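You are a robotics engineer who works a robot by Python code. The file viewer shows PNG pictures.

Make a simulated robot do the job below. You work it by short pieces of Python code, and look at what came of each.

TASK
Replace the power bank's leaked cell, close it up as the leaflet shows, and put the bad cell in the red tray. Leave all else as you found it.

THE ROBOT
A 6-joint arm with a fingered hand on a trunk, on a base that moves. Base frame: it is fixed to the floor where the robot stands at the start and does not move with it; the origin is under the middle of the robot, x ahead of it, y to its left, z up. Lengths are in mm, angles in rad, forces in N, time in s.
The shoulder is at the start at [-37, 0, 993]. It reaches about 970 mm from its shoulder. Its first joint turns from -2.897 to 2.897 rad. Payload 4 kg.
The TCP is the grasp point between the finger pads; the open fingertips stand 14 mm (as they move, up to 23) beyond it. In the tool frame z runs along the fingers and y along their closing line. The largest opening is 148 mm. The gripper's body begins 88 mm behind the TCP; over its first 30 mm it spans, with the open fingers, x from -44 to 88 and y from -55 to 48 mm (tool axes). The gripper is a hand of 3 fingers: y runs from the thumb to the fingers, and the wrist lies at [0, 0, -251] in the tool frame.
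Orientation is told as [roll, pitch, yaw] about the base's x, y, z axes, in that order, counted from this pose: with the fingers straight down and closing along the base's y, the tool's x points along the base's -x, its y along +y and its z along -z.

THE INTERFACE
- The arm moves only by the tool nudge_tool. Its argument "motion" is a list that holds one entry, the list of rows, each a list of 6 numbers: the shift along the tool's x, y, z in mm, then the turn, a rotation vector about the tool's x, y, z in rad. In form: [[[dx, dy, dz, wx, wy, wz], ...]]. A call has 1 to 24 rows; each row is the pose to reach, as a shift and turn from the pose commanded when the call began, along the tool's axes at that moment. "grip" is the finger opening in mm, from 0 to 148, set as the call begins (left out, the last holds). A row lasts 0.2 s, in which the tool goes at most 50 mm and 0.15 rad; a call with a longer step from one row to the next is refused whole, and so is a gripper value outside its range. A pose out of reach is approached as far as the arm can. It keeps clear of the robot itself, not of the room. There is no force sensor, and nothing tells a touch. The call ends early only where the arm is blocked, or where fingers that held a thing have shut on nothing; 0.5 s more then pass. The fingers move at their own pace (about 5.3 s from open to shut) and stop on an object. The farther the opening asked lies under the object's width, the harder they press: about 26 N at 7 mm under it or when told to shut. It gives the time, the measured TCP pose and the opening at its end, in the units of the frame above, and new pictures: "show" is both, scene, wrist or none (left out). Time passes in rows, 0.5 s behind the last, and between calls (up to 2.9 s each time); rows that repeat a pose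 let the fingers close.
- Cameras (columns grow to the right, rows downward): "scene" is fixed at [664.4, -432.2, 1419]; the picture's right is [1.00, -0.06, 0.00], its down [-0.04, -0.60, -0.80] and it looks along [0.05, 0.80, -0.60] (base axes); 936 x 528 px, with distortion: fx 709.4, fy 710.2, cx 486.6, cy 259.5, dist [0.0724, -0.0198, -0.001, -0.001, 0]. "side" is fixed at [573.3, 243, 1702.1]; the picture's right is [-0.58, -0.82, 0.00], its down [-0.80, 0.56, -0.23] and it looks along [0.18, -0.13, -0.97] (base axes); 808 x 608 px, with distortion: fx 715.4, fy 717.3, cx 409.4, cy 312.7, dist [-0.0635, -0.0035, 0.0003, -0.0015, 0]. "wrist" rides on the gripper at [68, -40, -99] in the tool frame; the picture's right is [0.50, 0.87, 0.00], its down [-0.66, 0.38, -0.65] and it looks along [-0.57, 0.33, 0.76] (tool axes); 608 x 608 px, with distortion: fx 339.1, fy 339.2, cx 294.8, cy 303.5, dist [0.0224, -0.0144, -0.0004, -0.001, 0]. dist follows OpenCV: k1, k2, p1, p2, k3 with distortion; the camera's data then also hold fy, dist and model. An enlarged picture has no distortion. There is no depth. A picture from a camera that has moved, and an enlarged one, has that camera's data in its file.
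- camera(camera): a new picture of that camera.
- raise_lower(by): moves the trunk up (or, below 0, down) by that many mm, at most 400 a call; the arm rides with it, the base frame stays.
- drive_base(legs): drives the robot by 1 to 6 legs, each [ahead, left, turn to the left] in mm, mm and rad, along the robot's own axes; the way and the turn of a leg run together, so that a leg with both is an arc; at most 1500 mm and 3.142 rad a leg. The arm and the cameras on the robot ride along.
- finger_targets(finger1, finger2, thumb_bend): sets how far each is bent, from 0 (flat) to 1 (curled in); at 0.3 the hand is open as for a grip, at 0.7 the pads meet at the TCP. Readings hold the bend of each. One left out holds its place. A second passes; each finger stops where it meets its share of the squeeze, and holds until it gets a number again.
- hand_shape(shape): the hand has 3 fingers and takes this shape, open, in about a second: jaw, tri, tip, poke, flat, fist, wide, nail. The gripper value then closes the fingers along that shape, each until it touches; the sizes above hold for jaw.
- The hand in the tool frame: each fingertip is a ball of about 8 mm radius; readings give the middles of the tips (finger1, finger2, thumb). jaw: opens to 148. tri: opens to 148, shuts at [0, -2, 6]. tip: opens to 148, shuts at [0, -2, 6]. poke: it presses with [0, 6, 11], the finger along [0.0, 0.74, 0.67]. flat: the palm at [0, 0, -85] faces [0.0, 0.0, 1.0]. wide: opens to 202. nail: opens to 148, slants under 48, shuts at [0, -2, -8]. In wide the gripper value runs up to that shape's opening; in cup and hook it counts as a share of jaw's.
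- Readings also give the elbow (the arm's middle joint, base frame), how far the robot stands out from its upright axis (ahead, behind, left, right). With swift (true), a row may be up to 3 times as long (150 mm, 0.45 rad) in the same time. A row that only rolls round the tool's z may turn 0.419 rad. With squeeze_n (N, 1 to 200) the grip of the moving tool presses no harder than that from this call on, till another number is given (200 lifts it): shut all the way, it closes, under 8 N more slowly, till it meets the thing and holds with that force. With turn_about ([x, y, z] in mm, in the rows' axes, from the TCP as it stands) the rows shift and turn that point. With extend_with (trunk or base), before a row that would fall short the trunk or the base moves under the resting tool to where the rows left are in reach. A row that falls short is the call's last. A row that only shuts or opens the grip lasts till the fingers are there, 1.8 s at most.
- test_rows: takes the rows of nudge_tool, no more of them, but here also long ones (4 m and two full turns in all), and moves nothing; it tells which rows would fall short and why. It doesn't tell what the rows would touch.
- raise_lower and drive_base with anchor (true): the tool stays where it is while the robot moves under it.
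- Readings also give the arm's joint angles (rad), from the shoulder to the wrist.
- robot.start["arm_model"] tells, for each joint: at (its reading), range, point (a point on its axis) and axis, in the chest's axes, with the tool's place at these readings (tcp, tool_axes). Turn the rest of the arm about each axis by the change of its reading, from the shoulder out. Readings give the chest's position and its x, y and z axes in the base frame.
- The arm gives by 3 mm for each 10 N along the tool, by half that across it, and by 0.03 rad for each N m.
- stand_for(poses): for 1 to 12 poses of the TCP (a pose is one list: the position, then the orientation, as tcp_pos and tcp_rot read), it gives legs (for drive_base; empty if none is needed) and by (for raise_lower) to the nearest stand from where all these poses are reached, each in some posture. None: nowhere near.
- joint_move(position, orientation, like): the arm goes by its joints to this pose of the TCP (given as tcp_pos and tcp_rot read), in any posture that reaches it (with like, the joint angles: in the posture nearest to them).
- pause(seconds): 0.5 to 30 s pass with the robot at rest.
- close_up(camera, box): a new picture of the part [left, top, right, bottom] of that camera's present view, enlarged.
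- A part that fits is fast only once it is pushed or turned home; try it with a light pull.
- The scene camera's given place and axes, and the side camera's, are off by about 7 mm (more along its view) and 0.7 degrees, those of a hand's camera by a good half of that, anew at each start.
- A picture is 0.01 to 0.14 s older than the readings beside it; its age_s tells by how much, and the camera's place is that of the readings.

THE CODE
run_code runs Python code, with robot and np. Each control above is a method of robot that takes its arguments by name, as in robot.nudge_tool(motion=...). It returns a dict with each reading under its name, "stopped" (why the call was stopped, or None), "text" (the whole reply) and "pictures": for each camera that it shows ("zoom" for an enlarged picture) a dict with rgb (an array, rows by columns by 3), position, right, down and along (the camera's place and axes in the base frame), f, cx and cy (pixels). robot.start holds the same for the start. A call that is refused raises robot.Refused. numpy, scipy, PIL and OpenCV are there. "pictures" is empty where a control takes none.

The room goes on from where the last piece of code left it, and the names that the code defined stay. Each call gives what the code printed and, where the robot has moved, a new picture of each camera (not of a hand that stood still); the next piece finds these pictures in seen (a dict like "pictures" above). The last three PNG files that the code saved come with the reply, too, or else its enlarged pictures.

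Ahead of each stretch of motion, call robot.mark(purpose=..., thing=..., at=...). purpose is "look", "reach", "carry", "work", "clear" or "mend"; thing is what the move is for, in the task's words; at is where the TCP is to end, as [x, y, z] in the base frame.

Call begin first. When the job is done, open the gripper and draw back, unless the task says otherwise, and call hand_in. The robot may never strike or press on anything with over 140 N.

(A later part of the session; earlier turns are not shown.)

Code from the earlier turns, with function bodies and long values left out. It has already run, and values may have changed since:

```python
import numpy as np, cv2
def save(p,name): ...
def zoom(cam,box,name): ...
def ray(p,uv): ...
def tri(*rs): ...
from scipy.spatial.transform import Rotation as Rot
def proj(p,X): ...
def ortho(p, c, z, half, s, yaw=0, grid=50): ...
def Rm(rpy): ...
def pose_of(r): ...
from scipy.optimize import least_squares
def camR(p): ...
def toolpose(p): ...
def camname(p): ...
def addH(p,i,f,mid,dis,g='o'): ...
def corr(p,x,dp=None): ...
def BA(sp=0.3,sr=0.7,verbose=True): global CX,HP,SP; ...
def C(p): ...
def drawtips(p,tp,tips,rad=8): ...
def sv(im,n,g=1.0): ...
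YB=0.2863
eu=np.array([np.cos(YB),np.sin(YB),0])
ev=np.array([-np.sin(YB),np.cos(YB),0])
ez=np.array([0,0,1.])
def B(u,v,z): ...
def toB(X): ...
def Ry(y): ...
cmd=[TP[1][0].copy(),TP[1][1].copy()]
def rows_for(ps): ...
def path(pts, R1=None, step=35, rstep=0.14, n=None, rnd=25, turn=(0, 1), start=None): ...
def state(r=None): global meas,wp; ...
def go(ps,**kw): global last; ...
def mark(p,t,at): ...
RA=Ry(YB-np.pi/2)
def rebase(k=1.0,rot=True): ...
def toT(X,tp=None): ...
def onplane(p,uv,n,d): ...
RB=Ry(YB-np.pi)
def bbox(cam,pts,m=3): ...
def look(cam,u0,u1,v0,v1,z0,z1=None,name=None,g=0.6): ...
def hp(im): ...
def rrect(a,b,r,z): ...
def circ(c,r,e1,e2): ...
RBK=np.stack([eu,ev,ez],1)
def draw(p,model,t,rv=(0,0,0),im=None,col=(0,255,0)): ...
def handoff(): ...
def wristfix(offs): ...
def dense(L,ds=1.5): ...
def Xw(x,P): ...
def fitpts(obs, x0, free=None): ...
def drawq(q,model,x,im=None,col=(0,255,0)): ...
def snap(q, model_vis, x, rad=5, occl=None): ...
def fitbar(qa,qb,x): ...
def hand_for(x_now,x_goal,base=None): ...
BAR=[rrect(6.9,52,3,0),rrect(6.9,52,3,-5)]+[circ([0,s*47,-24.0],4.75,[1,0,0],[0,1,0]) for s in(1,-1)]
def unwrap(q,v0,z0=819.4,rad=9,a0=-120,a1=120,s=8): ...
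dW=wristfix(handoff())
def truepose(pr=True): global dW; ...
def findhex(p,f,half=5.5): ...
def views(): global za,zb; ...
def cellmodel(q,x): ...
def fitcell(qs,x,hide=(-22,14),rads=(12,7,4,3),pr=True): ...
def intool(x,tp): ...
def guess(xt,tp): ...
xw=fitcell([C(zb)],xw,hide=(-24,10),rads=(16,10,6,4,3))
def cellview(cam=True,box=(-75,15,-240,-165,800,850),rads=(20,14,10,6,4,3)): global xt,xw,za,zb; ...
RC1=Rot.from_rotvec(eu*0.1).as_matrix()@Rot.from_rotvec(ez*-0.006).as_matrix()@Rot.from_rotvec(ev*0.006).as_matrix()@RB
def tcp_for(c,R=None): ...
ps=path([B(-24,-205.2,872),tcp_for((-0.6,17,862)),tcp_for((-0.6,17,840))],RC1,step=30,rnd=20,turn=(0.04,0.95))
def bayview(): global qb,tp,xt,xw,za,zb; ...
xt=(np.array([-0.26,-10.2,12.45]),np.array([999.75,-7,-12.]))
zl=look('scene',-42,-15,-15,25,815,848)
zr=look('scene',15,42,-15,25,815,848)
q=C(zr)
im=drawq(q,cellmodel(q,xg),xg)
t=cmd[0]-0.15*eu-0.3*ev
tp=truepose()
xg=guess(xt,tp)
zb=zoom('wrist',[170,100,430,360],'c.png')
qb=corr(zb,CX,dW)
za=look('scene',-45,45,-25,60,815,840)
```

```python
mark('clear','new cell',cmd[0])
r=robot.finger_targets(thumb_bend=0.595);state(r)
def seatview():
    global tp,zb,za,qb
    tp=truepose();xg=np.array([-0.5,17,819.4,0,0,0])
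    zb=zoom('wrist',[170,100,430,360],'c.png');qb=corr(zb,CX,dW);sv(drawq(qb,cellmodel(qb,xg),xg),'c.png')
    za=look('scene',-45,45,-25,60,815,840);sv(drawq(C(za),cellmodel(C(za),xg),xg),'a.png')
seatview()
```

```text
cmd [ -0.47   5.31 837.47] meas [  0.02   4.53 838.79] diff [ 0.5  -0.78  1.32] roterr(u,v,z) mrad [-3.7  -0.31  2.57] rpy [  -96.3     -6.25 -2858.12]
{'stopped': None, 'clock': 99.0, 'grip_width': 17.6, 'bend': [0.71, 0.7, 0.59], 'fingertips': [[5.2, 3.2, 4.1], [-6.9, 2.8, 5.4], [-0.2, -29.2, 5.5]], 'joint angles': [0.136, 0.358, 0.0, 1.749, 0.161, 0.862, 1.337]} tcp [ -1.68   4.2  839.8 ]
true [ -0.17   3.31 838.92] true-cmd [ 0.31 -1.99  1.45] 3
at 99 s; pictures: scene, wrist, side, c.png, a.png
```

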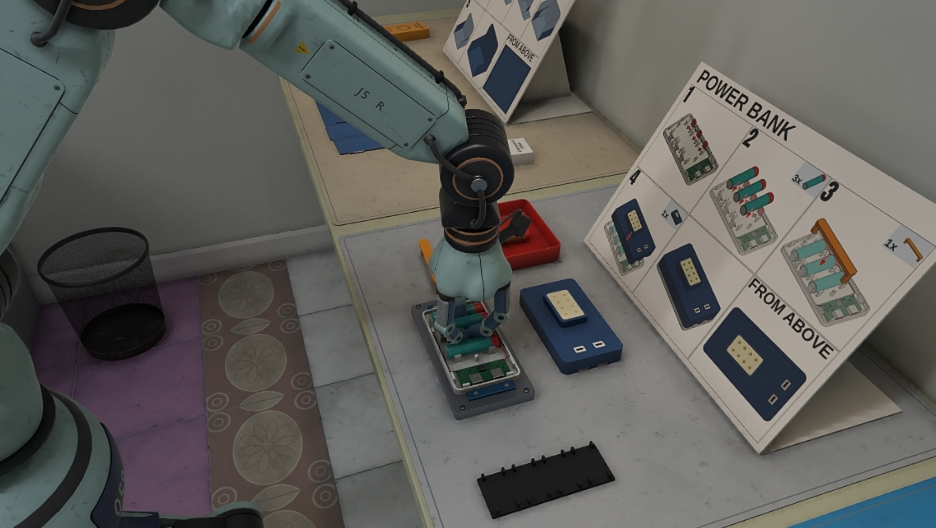

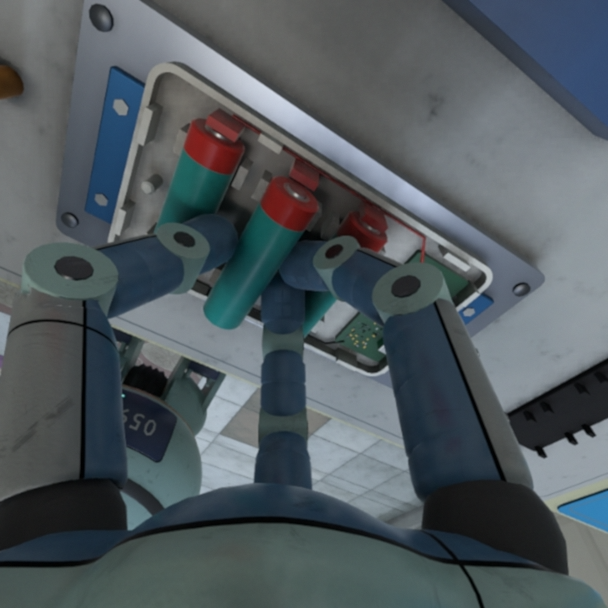

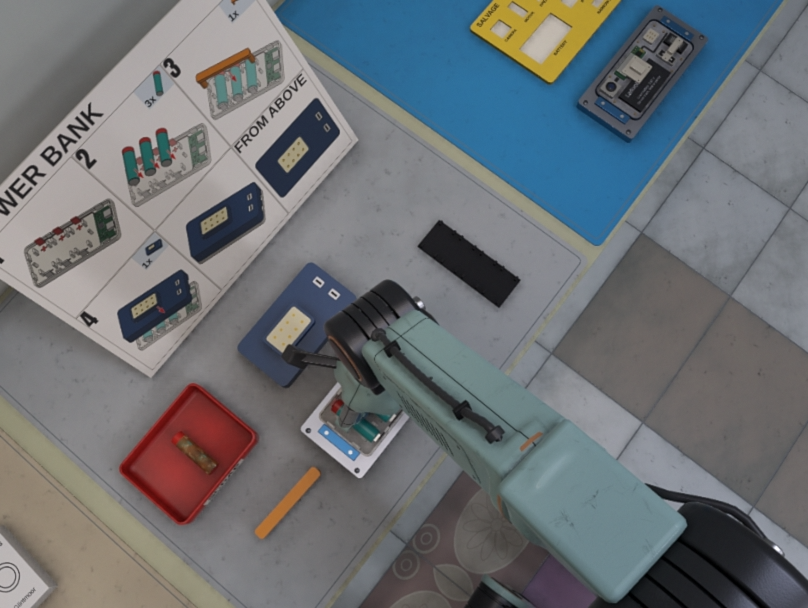

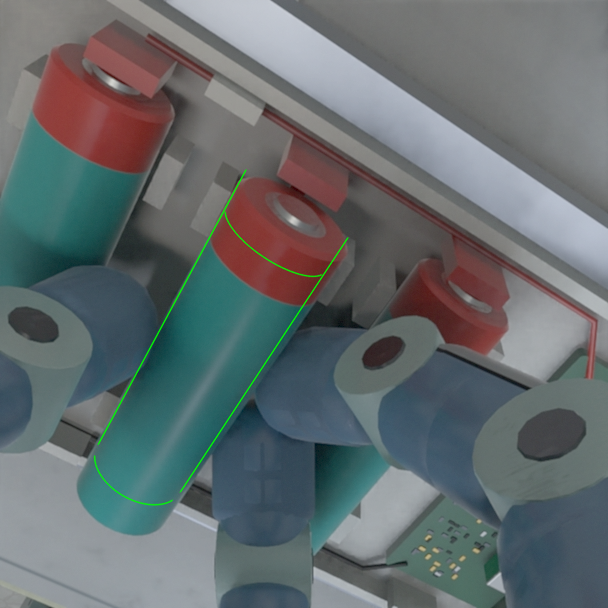

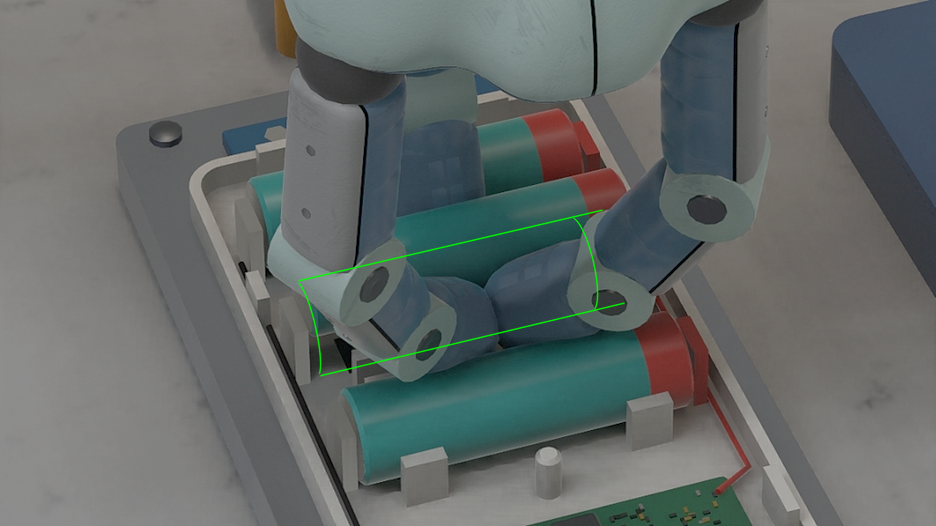

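```python
t=cmd[0]+3.3*ez-1.5*ev
mark('clear','new cell',t)
r=go([(t,RC1)])
seatview()
```

```text
cmd [ -0.47   3.81 840.77] meas [ -0.63   2.99 841.26] diff [-0.16 -0.82  0.49] roterr(u,v,z) mrad [-3.61 -2.24  3.04] rpy [  -96.4     -4.32 -2857.64]
{'stopped': None, 'clock': 99.7, 'grip_width': 18.3, 'bend': [0.71, 0.7, 0.59], 'fingertips': [[5.4, 1.9, 4.1], [-6.9, 2.8, 5.4], [0.1, -30.3, 6.5]], 'joint angles': [0.138, 0.354, 0.0, 1.745, 0.161, 0.867, 1.335]} tcp [ -1.49   3.09 842.1 ]
true [ -0.22   2.73 841.16] true-cmd [ 0.25 -1.08  0.4 ] 3
at 100 s; pictures: scene, wrist, side, c.png, a.png
```

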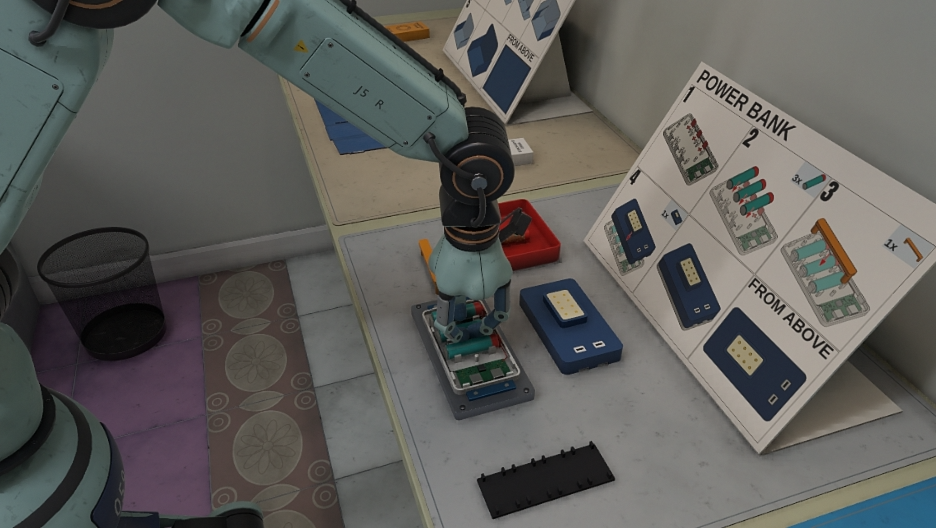

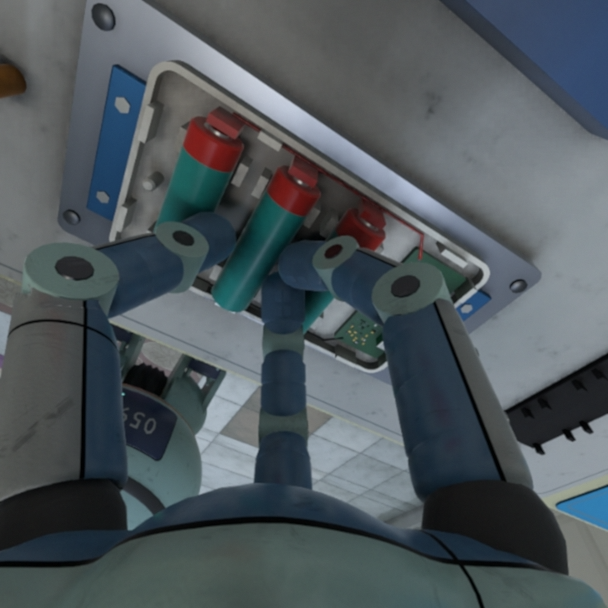

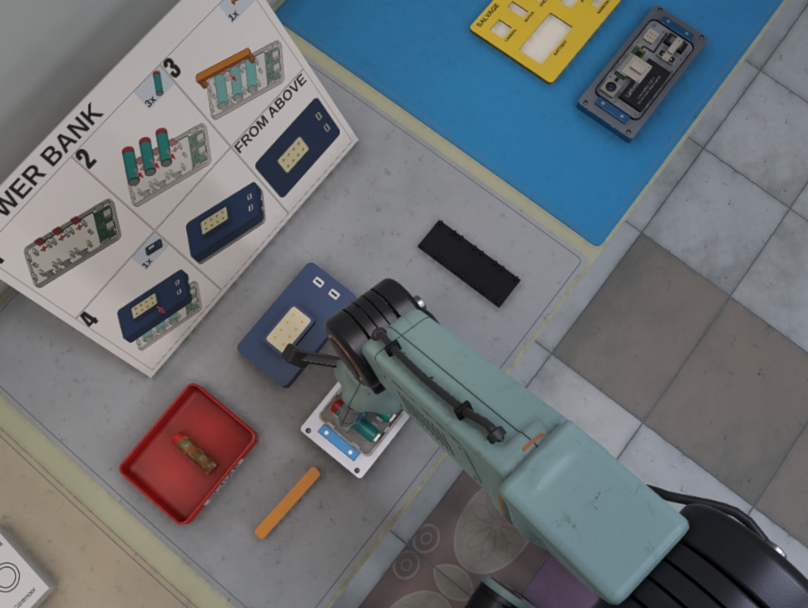

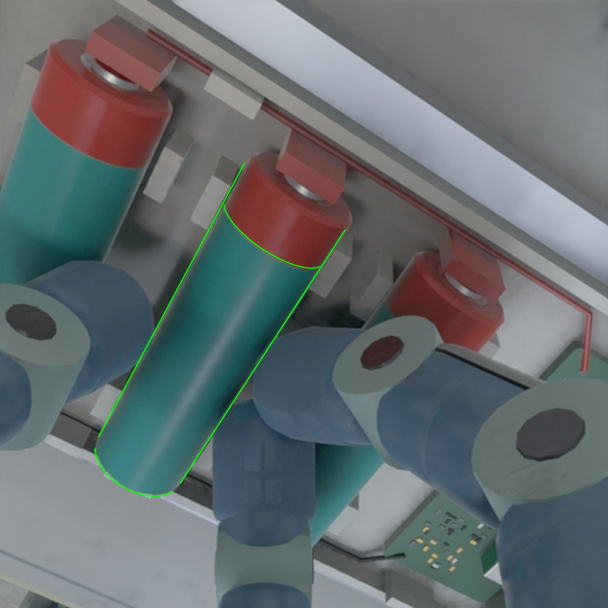

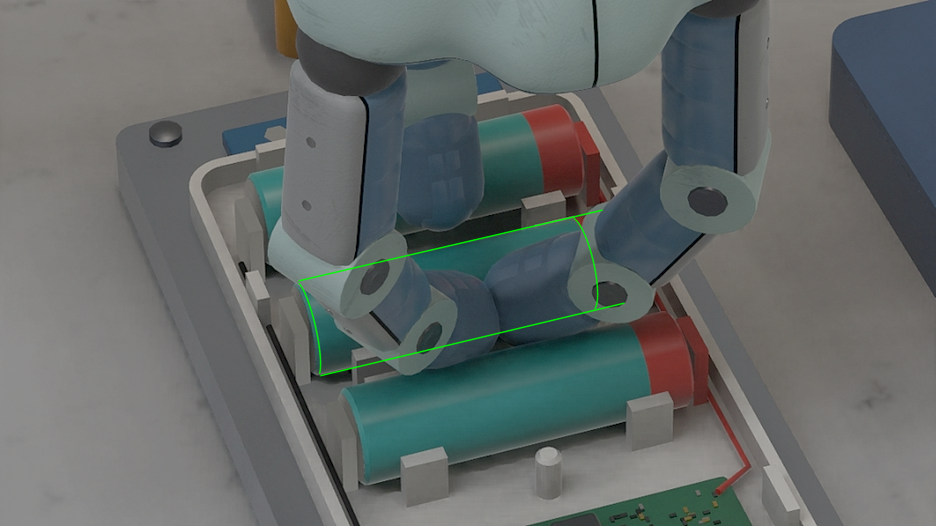

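```python
t=cmd[0].copy()
mark('clear','new cell',t-7*ev+24*ez)
r=go([(t+a*ev+b*ez,RC1) for a,b in((-2.2,1.8),(-4.5,5),(-6.5,10),(-7,17),(-7,24))])
seatview()
im=drawq(C(za),[],np.zeros(6))
for v in(46.8,17,-13.3):x=np.array([-0.5,v,819.4,0,0,0]);drawq(C(za),cellmodel(C(za),x),x,im)
sv(im,'a.png')
zbar_d=look('side',-25,25,115,232,815,822,'b.png',0.8)
```

```text
cmd [ -0.47  -3.19 864.77] meas [ -1.44  -4.74 864.52] diff [-0.96 -1.54 -0.24] roterr(u,v,z) mrad [-4.08 -1.43  2.46] rpy [  -95.92    -5.12 -2858.23]
{'stopped': None, 'clock': 101.0, 'grip_width': 25.7, 'bend': [0.71, 0.7, 0.57], 'fingertips': [[5.4, 1.9, 4.1], [-6.9, 2.8, 5.4], [0.4, -37.5, 8.0]], 'joint angles': [0.154, 0.321, 0.0, 1.724, 0.157, 0.923, 1.33]} tcp [ -1.12  -3.79 864.5 ]
true [ -0.56  -4.13 864.47] true-cmd [-0.09 -0.93 -0.3 ] 2
at 101 s; pictures: scene, wrist, side, c.png, a.png, b.png
```

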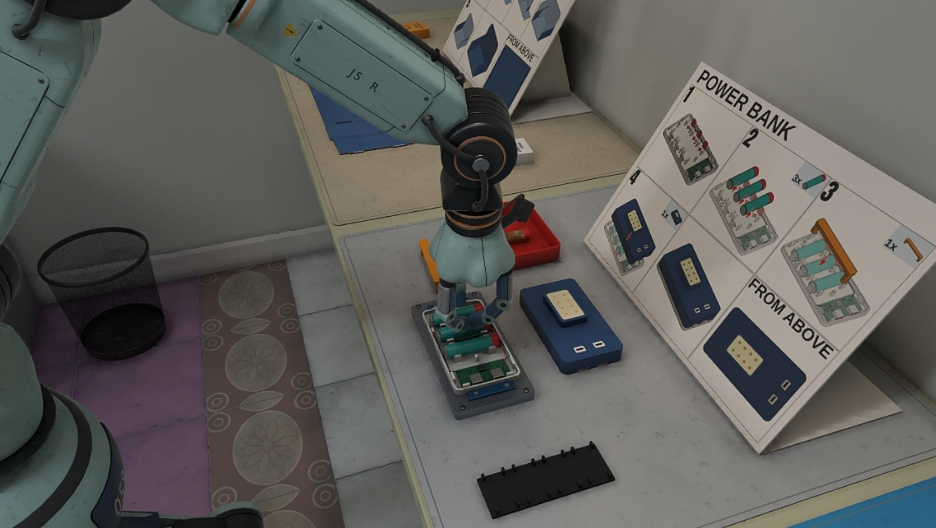

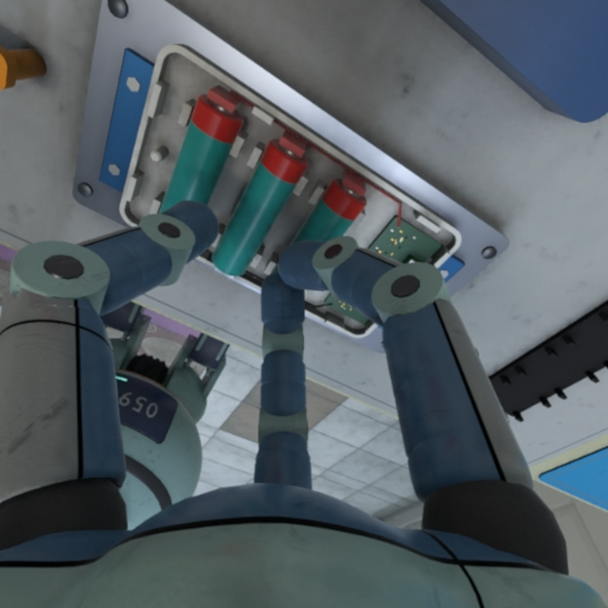

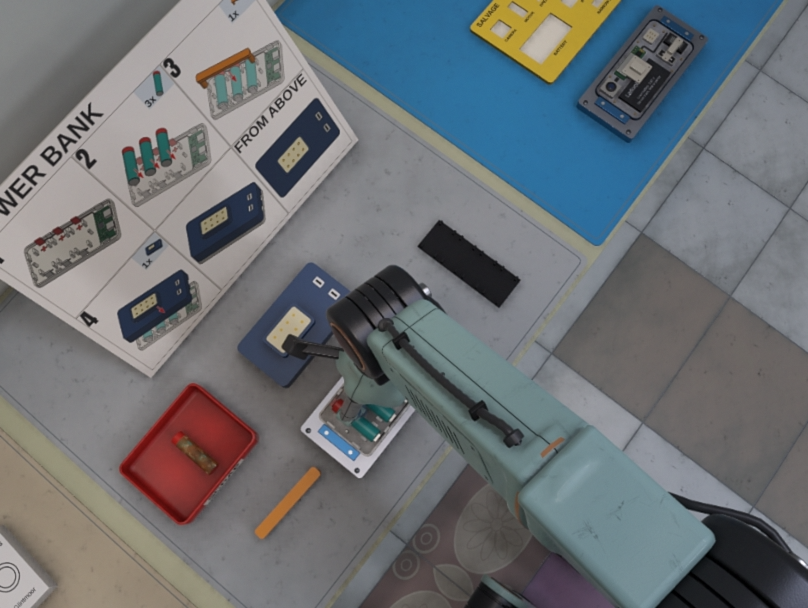

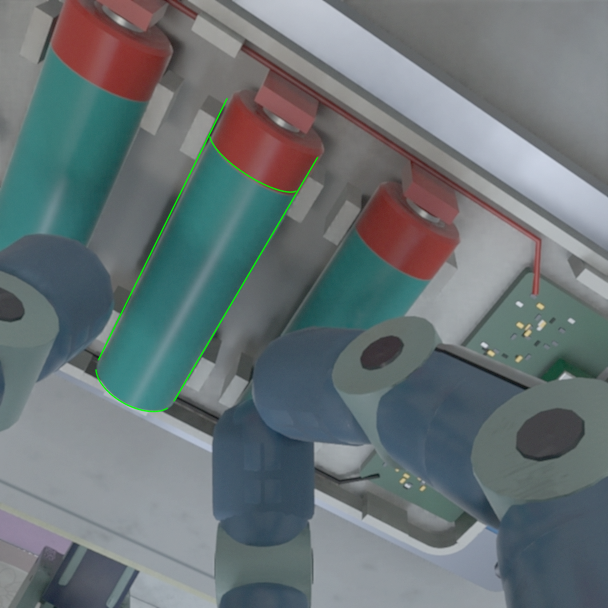

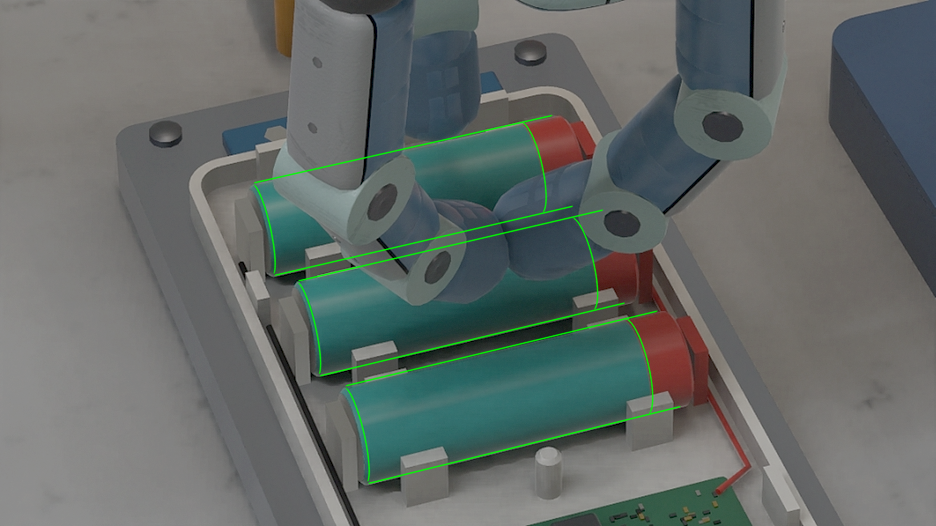

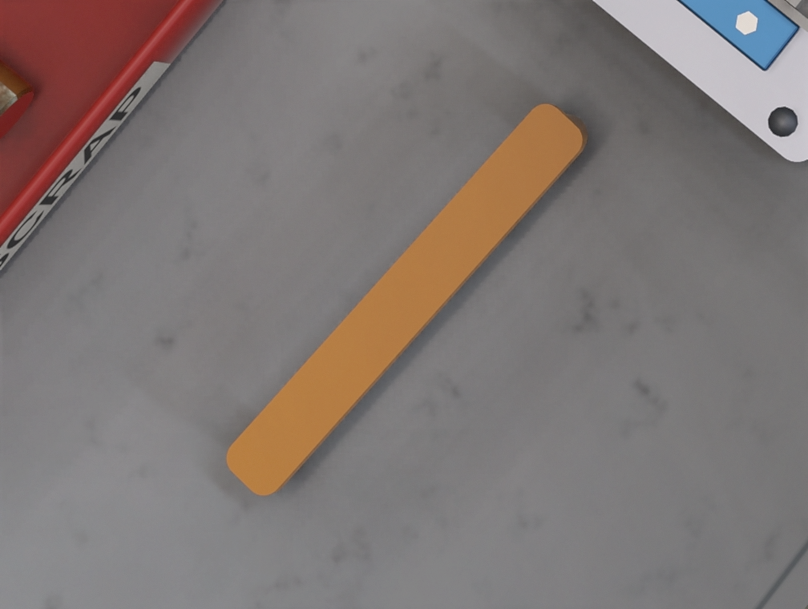

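```python
x=np.array([1.4,173.4,820,0,0,-0.057]);q=C(zbar_d)
for rad in(9,5,3): x,e=fitpts(snap(q,[(BAR[0],lambda P:P[:,0]>-4)],x,rad),x,free=[0,1,5])
print(x[:3],x[5],np.median(abs(e)));xbar0=x
RD=Rot.from_rotvec(ez*x[5]).as_matrix()@Rot.from_rotvec(ev*0.1).as_matrix()@RA
Pg=Xw(x,np.array([0,15,-1.7]));tg=Pg-RD@np.array([0,-8.8,12.4]);print(toB(tg))
mark('reach','hold-down bar',tg)
ps=path([B(3,60,872),tg+38*ez,tg+20*ez],RD,rnd=30,turn=(0,0.97));print(len(ps))
r=go(ps,grip=20)
r=robot.finger_targets(finger1=0.682,finger2=0.682,thumb_bend=0.60);state(r)
za=look('scene',-45,50,115,230,796,850)
zb=zoom('wrist',[170,100,430,360],'x.png')
sv(drawq(C(za),BAR,xbar0),'a.png');sv(drawq(C(zb),BAR,xbar0),'c.png')
zdf=look('side',-45,45,-40,78,815,830);sv(ortho(C(zdf),B(0,16,0),820,(50,65),7,YB,10),'b.png',0.8)
```

```text
[  1.43 173.56 820.  ] -0.056537851489524144 0.04951545656112385
[ 12.26 187.97 829.76]
14
cmd [ 12.26 187.97 849.76] meas [ 11.74 188.4  849.01] diff [-0.52  0.43 -0.75] roterr(u,v,z) mrad [-3.7   4.12  4.19] rpy [ -103.91    -3.92 -1336.83]
{'stopped': None, 'clock': 104.2, 'grip_width': 19.9, 'bend': [0.65, 0.65, 0.65], 'fingertips': [[15.2, 8.9, 5.9], [-14.6, 8.9, 6.6], [0.4, -18.1, 5.6]], 'joint angles': [-0.271, 0.466, 0.0, 1.524, -0.03, 1.059, 0.34]} tcp [ 11.54 188.98 849.2 ]
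cmd [ 12.26 187.97 849.76] meas [ 11.62 188.52 849.09] diff [-0.64  0.55 -0.67] roterr(u,v,z) mrad [-3.34  3.63  2.8 ] rpy [ -103.44    -3.54 -1338.22]
{'stopped': None, 'clock': 105.2, 'grip_width': 19.5, 'bend': [0.67, 0.67, 0.6], 'fingertips': [[10.6, 7.1, 6.3], [-10.5, 5.9, 6.0], [0.1, -26.1, 5.5]], 'joint angles': [-0.272, 0.466, 0.0, 1.524, -0.03, 1.059, 0.342]} tcp [ 11.47 189.11 849.4 ]
at 105 s; pictures: scene, wrist, side, a.png, c.png, b.png
```

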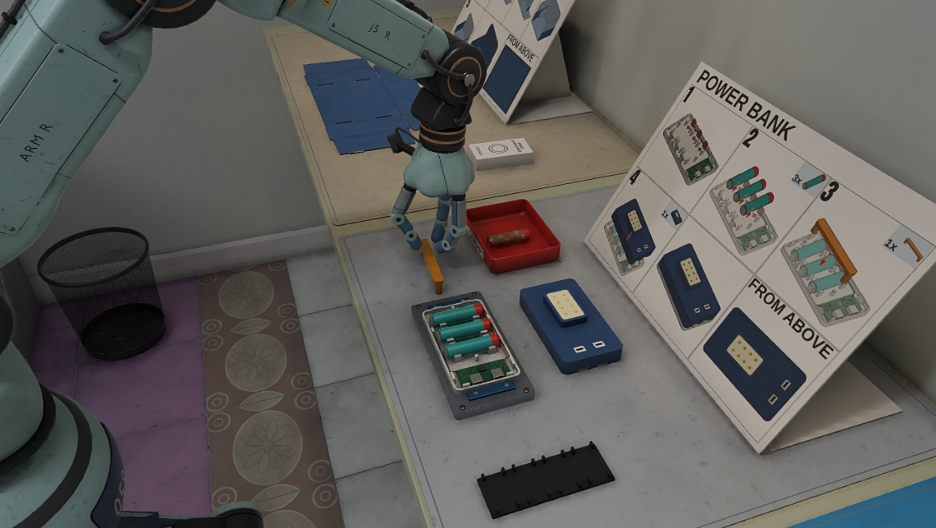

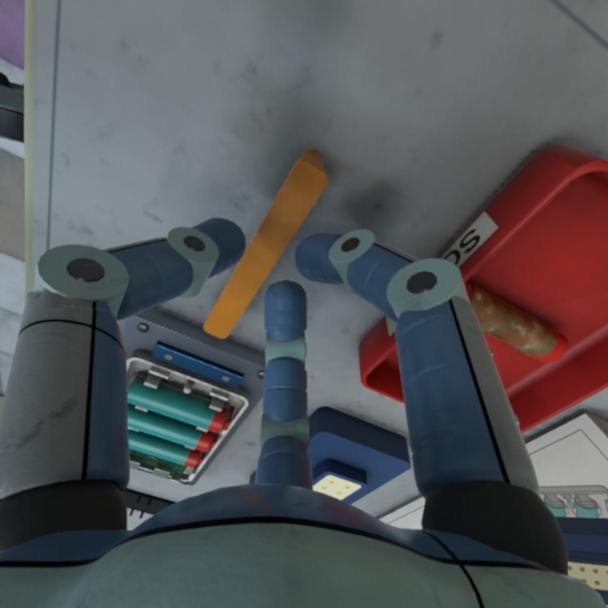

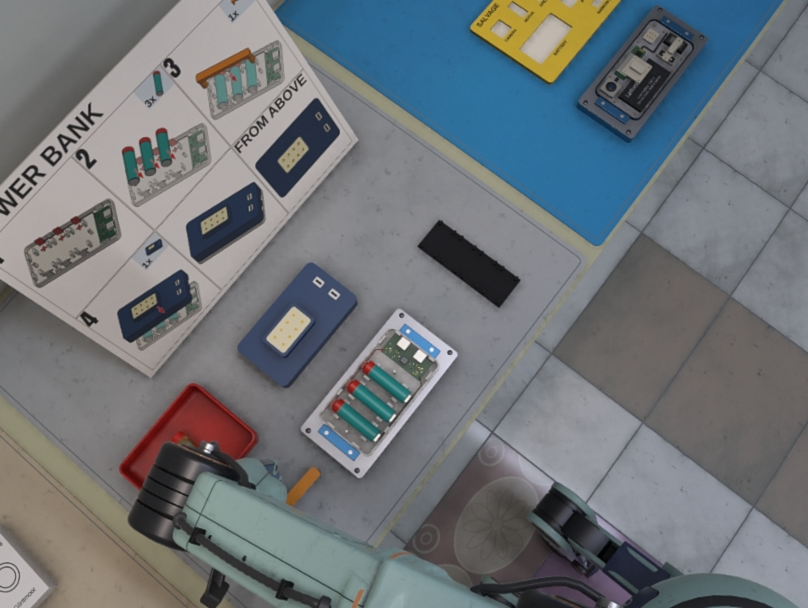

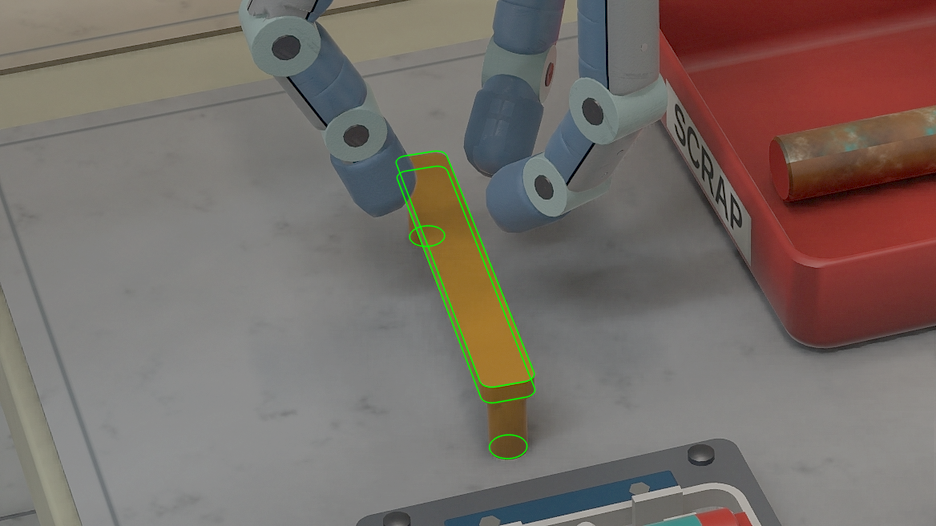

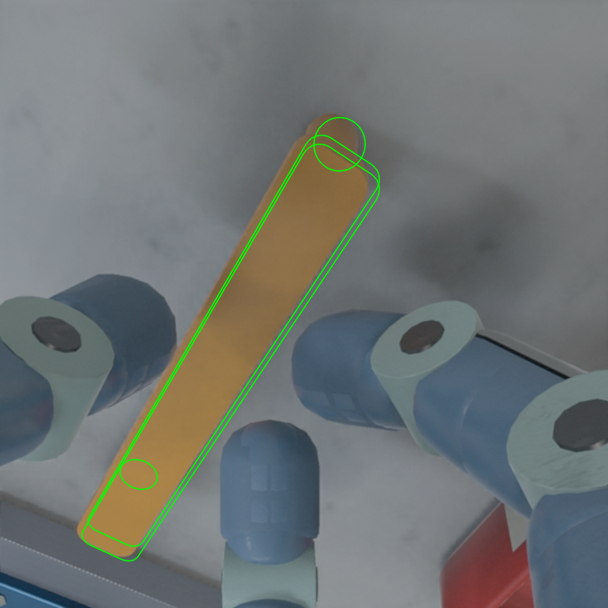

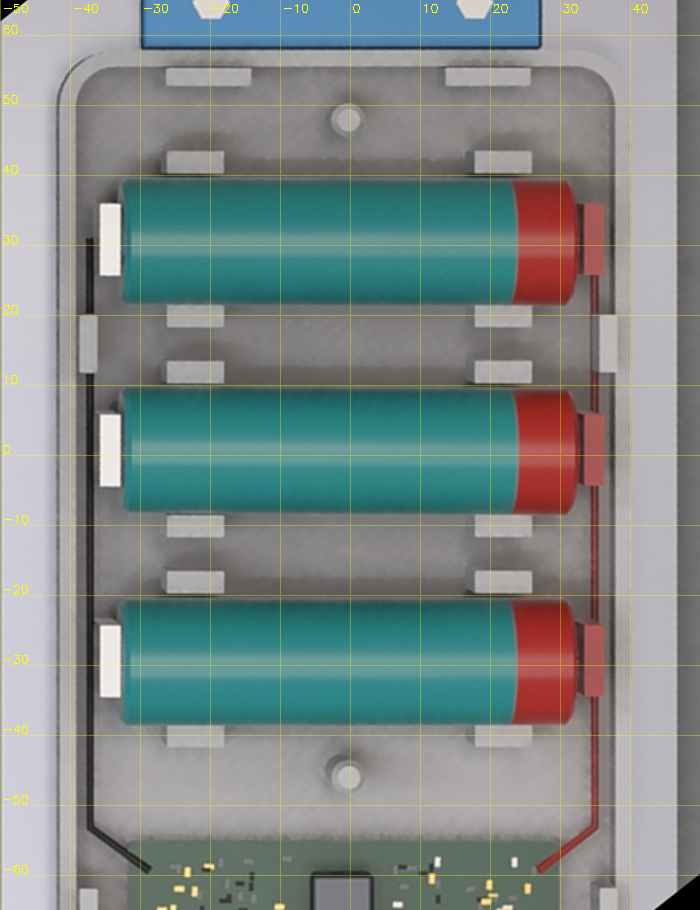

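```python
for n,a,b in [('th',(379,183),(125,331)),('f1',(497,143),(343,366)),('f2',(519,199),(269,465))]:
    X,e=tri(ray(C(za),a),ray(C(zb),b));print(n,toT(X),toB(X),round(e[0],2),'scene only',toB(onplane(za,a,ev,X@ev)))
x=xbar0-[1.5,0,0,0,0,0];q=C(zb)
for rad in(9,5,3): x,e=fitpts(snap(q,[(BAR[0],lambda P:(P[:,0]>-4))],x,rad),x,free=[0,1,5])
print('wrist',x[:3],x[5],np.median(abs(e)))
```

```text
th [  0.15 -26.22  13.37] [-15.79 190.1  838.5 ] 0.44 scene only [-15.34 190.1  838.48]
f1 [12.5   7.64 12.33] [ 18.61 200.62 836.  ] 0.87 scene only [ 19.46 200.62 836.2 ]
f2 [-12.73   7.6   13.06] [ 17.14 175.43 835.37] 0.69 scene only [ 17.82 175.43 835.53]
wrist [ -0.07 173.25 820.  ] -0.05574657021555123 0.04606745631486885
at 105 s; pictures: none, as the robot has not moved
```

```python
t=cmd[0]-19.5*ez
r=go(path([t],RD,n=4),squeeze_n=6)
r=robot.finger_targets(finger1=0.72,finger2=0.72,thumb_bend=0.68);state(r)
za=look('scene',-45,50,115,230,796,850)
zb=zoom('wrist',[170,100,430,360],'x.png')
sv(drawq(C(za),BAR,xbar0),'a.png');sv(zb['rgb'],'c.png',0.6)
```

```text
cmd [ 12.26 187.97 830.26] meas [ 11.9  187.98 830.33] diff [-0.36  0.01  0.07] roterr(u,v,z) mrad [-4.8   2.44  2.06] rpy [ -102.17    -4.93 -1338.97]
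{'stopped': None, 'clock': 106.4, 'grip_width': 19.3, 'bend': [0.68, 0.68, 0.6], 'fingertips': [[10.0, 5.8, 5.8], [-9.3, 5.7, 6.1], [0.1, -26.1, 5.5]], 'joint angles': [-0.269, 0.492, 0.0, 1.539, -0.03, 1.018, 0.34]} tcp [ 11.19 188.88 828.8 ]
cmd [ 12.26 187.97 830.26] meas [ 11.89 188.01 830.61] diff [-0.37  0.04  0.35] roterr(u,v,z) mrad [-4.52  2.48  2.07] rpy [ -102.23    -4.65 -1338.96]
{'stopped': None, 'clock': 107.6, 'grip_width': 12.9, 'bend': [0.7, 0.7, 0.65], 'fingertips': [[6.3, 3.7, 5.3], [-7.7, 4.6, 5.3], [0.3, -22.0, 8.4]], 'joint angles': [-0.269, 0.49, 0.0, 1.539, -0.03, 1.018, 0.34]} tcp [ 11.1 188.9 829.2]
at 108 s; pictures: scene, wrist, side, x.png, a.png, c.png
```

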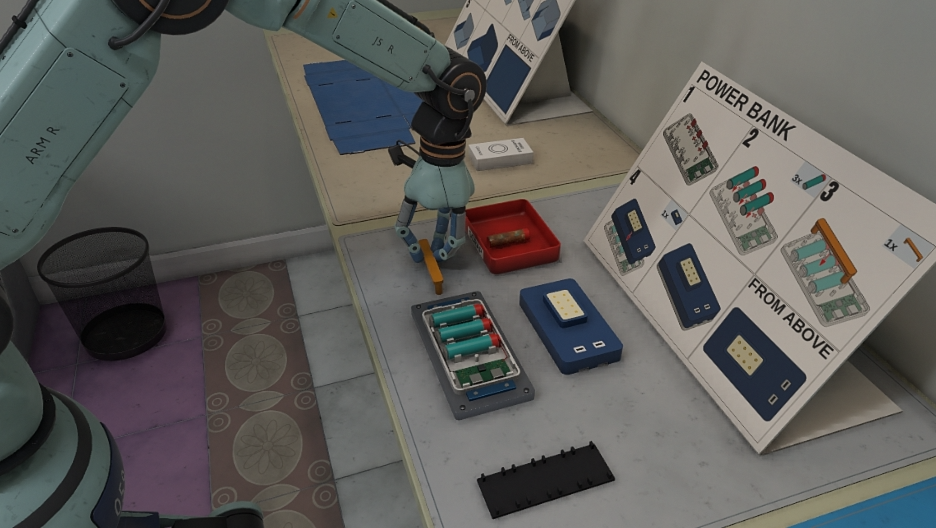

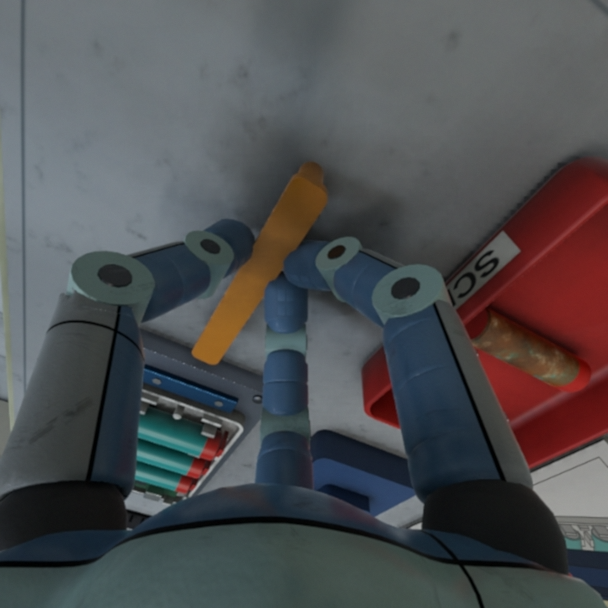

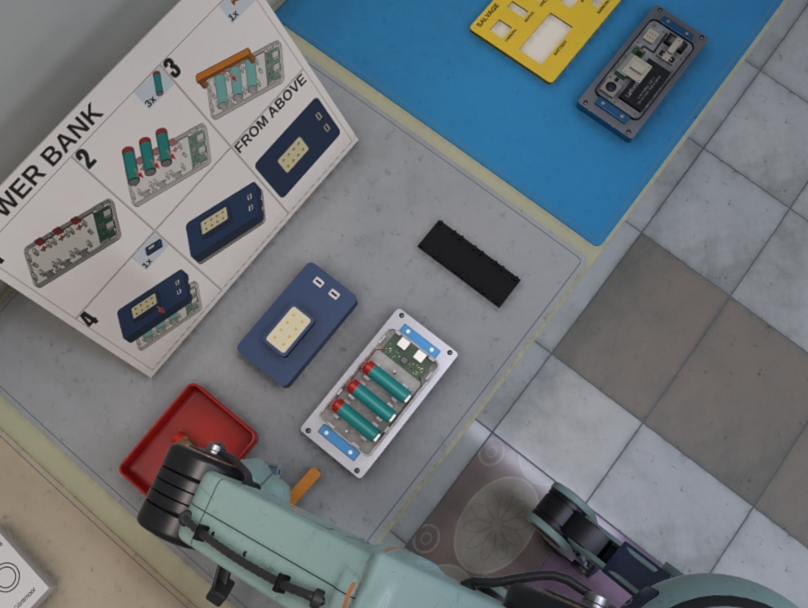

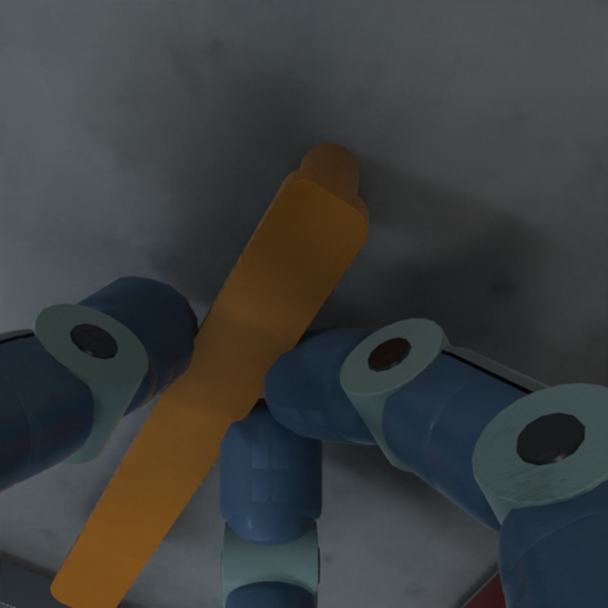

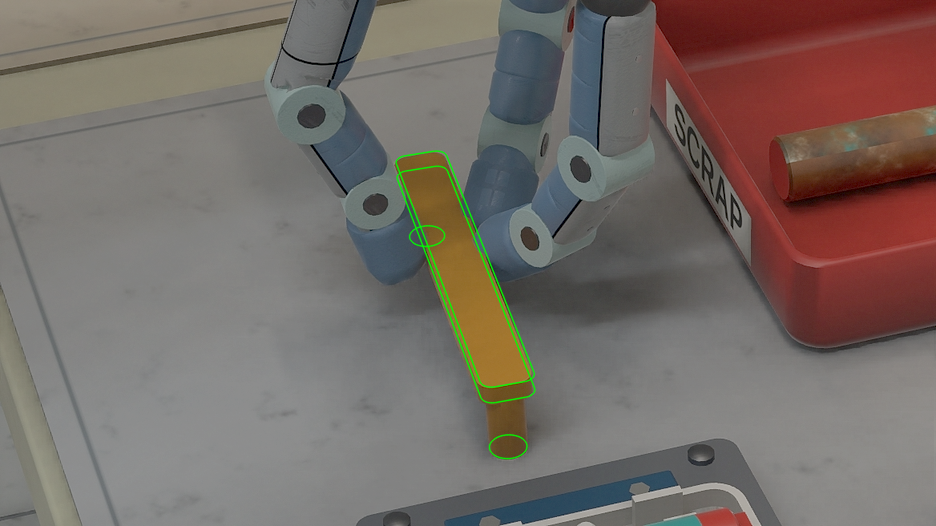

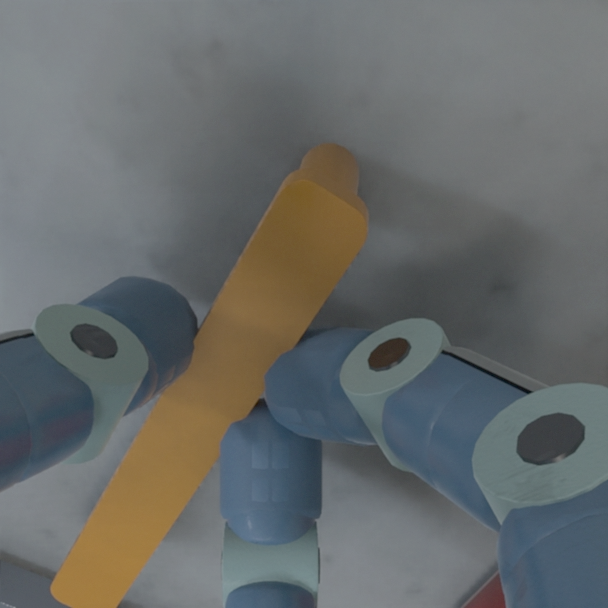

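```python
def fitbar(qa,qb,x,rads=(12,8,5,3)):
    for rad in rads:
        obs=snap(qa,[(BAR[0],lambda P:((P[:,1]<-8)&(P[:,0]>-5))|((P[:,1]>45)&(P[:,0]>0))),(BAR[1],lambda P:(P[:,1]<-8)&(P[:,0]<-5)),(BAR[3],lambda P:P[:,1]<-47.5)],x,rad)
        obs+=snap(qb,[(BAR[0],lambda P:(((P[:,1]>30)&(P[:,1]<48))|(P[:,1]<-10))),(BAR[2],lambda P:P[:,1]>48)],x,rad)
        x,e=fitpts(obs,x)
    print('bar',x[:3],x[3:]*1000,'med',np.median(abs(e)),len(e),'legs',toB(Xw(x,np.array([0,-47,-24.]))),toB(Xw(x,np.array([0,47,-24.]))));return x
mark('carry','hold-down bar',hand_for(xbar0,[-0.3,17,836,0,0,0])[0])
r=go(path([cmd[0]+16*ez],RD,n=3))
za=look('scene',-45,50,115,230,806,850);zb=zoom('wrist',[160,130,410,380],'x.png')
xb=fitbar(C(za),corr(zb,CX,np.r_[1.3*eu,0,0,0]),xbar0+[0,0,15,0,0,0])
sv(drawq(C(za),BAR,xb),'a.png');sv(drawq(corr(zb,CX,np.r_[1.3*eu,0,0,0]),BAR,xb),'x.png')
```

```text
cmd [ 12.26 187.97 846.26] meas [ 10.57 188.35 845.56] diff [-1.69  0.38 -0.7 ] roterr(u,v,z) mrad [-5.58  3.17  1.64] rpy [ -102.85    -5.75 -1339.39]
{'stopped': None, 'clock': 108.6, 'grip_width': 12.3, 'bend': [0.7, 0.7, 0.65], 'fingertips': [[6.4, 5.2, 4.5], [-7.4, 5.0, 4.9], [-1.0, -21.3, 8.2]], 'joint angles': [-0.271, 0.468, 0.0, 1.531, -0.03, 1.049, 0.34]} tcp [ 10.98 188.52 845.8 ]
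bar [  1.42 170.65 836.87] [ 18.46 -20.55 -46.42] med 0.0930573598922505 166 legs [ -0.25 124.14 811.99] [  4.1  218.03 813.77]
at 109 s; pictures: scene, wrist, side, a.png, x.png
```

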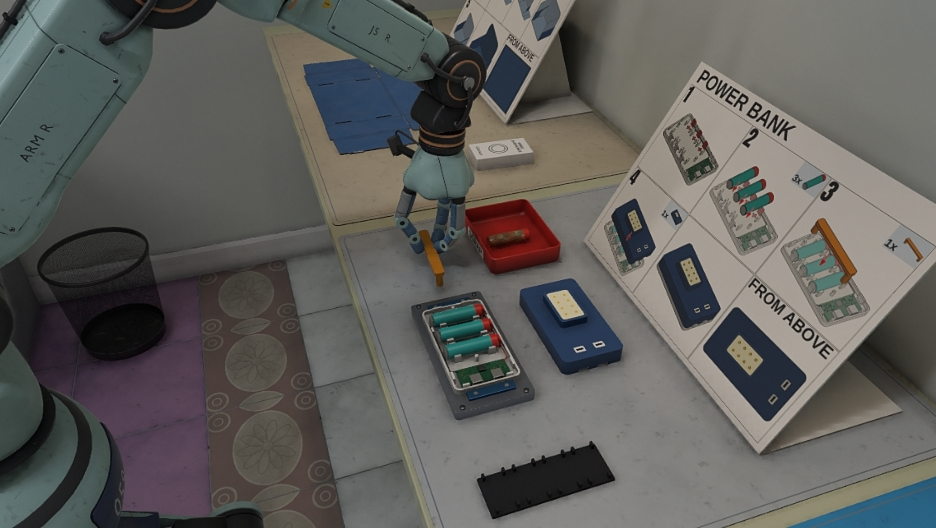

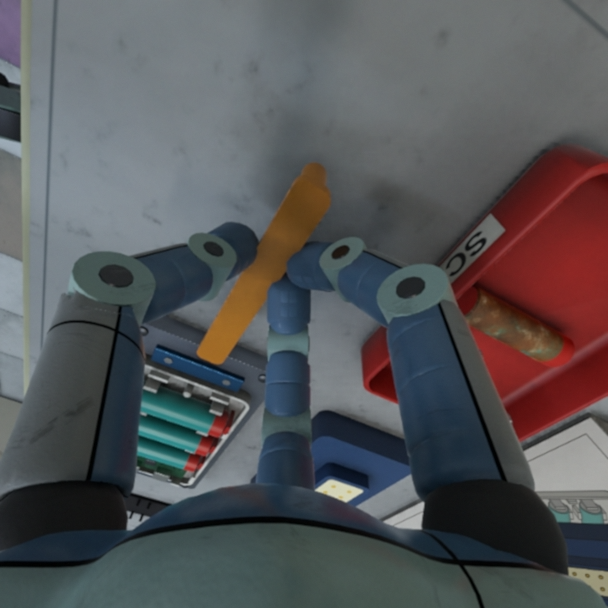

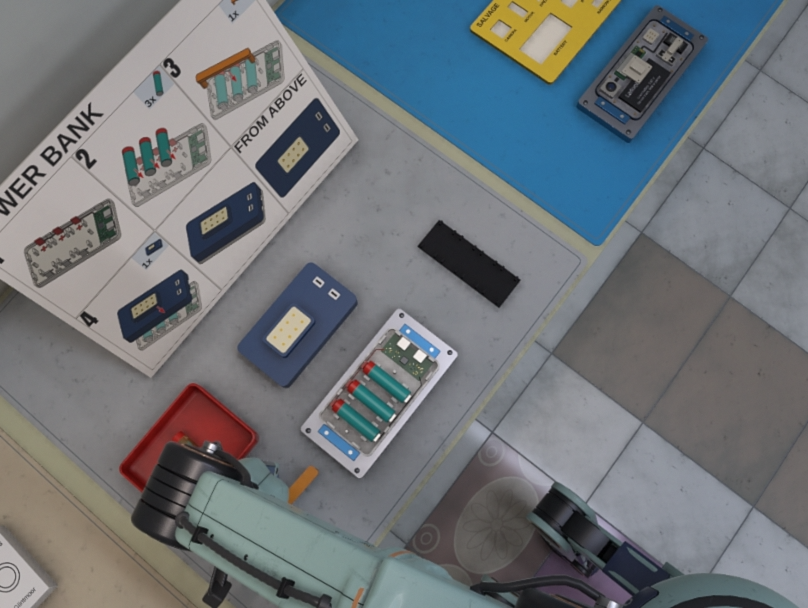

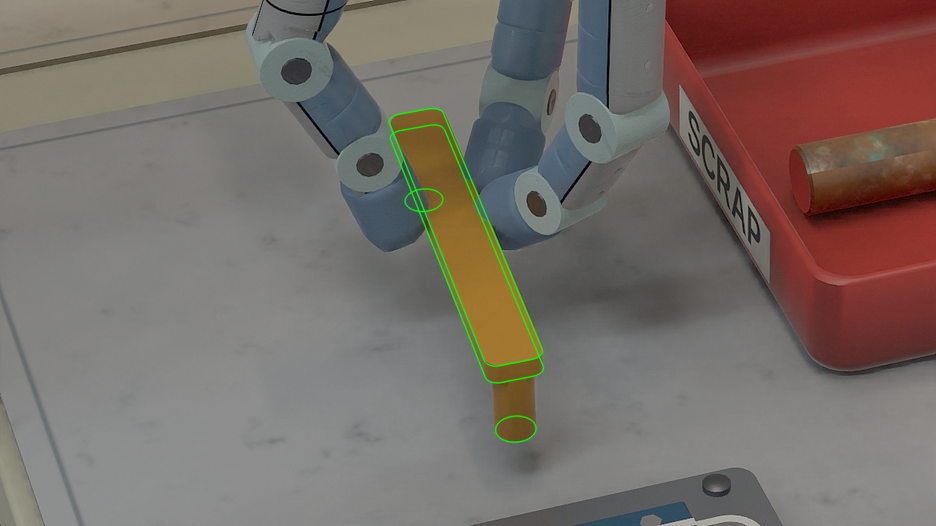

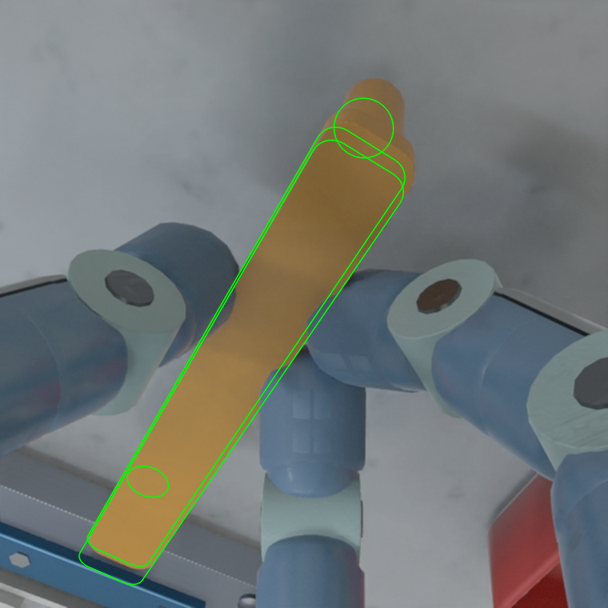

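```python
from scipy.spatial import ConvexHull
PARTS=[np.vstack(BAR[:2])]+[np.vstack([BAR[k],BAR[k]+[0,0,19]]) for k in(2,3)]
def orange_pts(q):
    im=cv2.GaussianBlur(q['rgb'].astype(np.float32),(0,0),0.6);big=cv2.resize(im,None,fx=3,fy=3,interpolation=cv2.INTER_LINEAR)
    R_,G_,B_=big[...,0],big[...,1],big[...,2]
    m=((B_<0.42*R_)&(G_>0.42*R_)&(G_<0.85*R_)&(G_>1.45*B_)&(R_>25)).astype(np.uint8)
    m=cv2.morphologyEx(m,cv2.MORPH_OPEN,np.ones((9,9),np.uint8));m=cv2.morphologyEx(m,cv2.MORPH_CLOSE,np.ones((9,9),np.uint8))
    cs,_=cv2.findContours(m,cv2.RETR_EXTERNAL,cv2.CHAIN_APPROX_NONE)
    P=np.vstack([c[:,0] for c in cs if cv2.contourArea(c)>3000])[::12];P=(P+0.5)/3-0.5;h,w=im.shape[:2]
    return P[(P[:,0]>3)&(P[:,1]>3)&(P[:,0]<w-4)&(P[:,1]<h-4)]
def sdist(q,x,P):
    out=[]
    for M in PARTS:
        E=ConvexHull(proj(q,Xw(x,M))).equations;out.append((P@E[:,:2].T+E[:,2]).max(1))
    return np.min(out,0)*np.linalg.norm(B(*x[:3])-q['position'])/q['f']
def fitbar(qs,x):
    Ps=[orange_pts(q) for q in qs];y=np.r_[x,np.zeros(len(qs))]
    for fs in(2,0.6,0.2):
        s=least_squares(lambda y:np.concatenate([sdist(q,y[:6],P)-y[6+i] for i,(q,P) in enumerate(zip(qs,Ps))]),y,loss='cauchy',f_scale=fs,x_scale=[1,1,1,.02,.02,.02]+[1]*len(qs),diff_step=None);y=s.x
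    x=y[:6];print('bar',x[:3],x[3:]*1000,'bias',y[6:],'med',round(float(np.median(abs(s.fun))),3),'legs',toB(Xw(x,np.array([0,-47,-24.]))),toB(Xw(x,np.array([0,47,-24.]))))
    ims=[]
    for q,P in zip(qs,Ps):
        im=drawq(q,BAR,x)
        for p in P:cv2.circle(im,(int(round(p[0])),int(round(p[1]))),1,(255,0,255),-1)
        ims.append(im)
    return x,ims
xb,ims=fitbar([C(za),corr(zb,CX,np.r_[1.3*eu,0,0,0])],xbar0+[0,0,15,0,0,0])
sv(ims[0],'a.png');sv(ims[1],'c.png')
```

```text
bar [  2.06 172.9  835.13] [ 24.   -11.54 -44.19] bias [-0.23 -0.28] med 0.355 legs [  0.28 126.53 810.  ] [  4.42 220.41 812.28]
at 109 s; pictures: a.png, c.png
```

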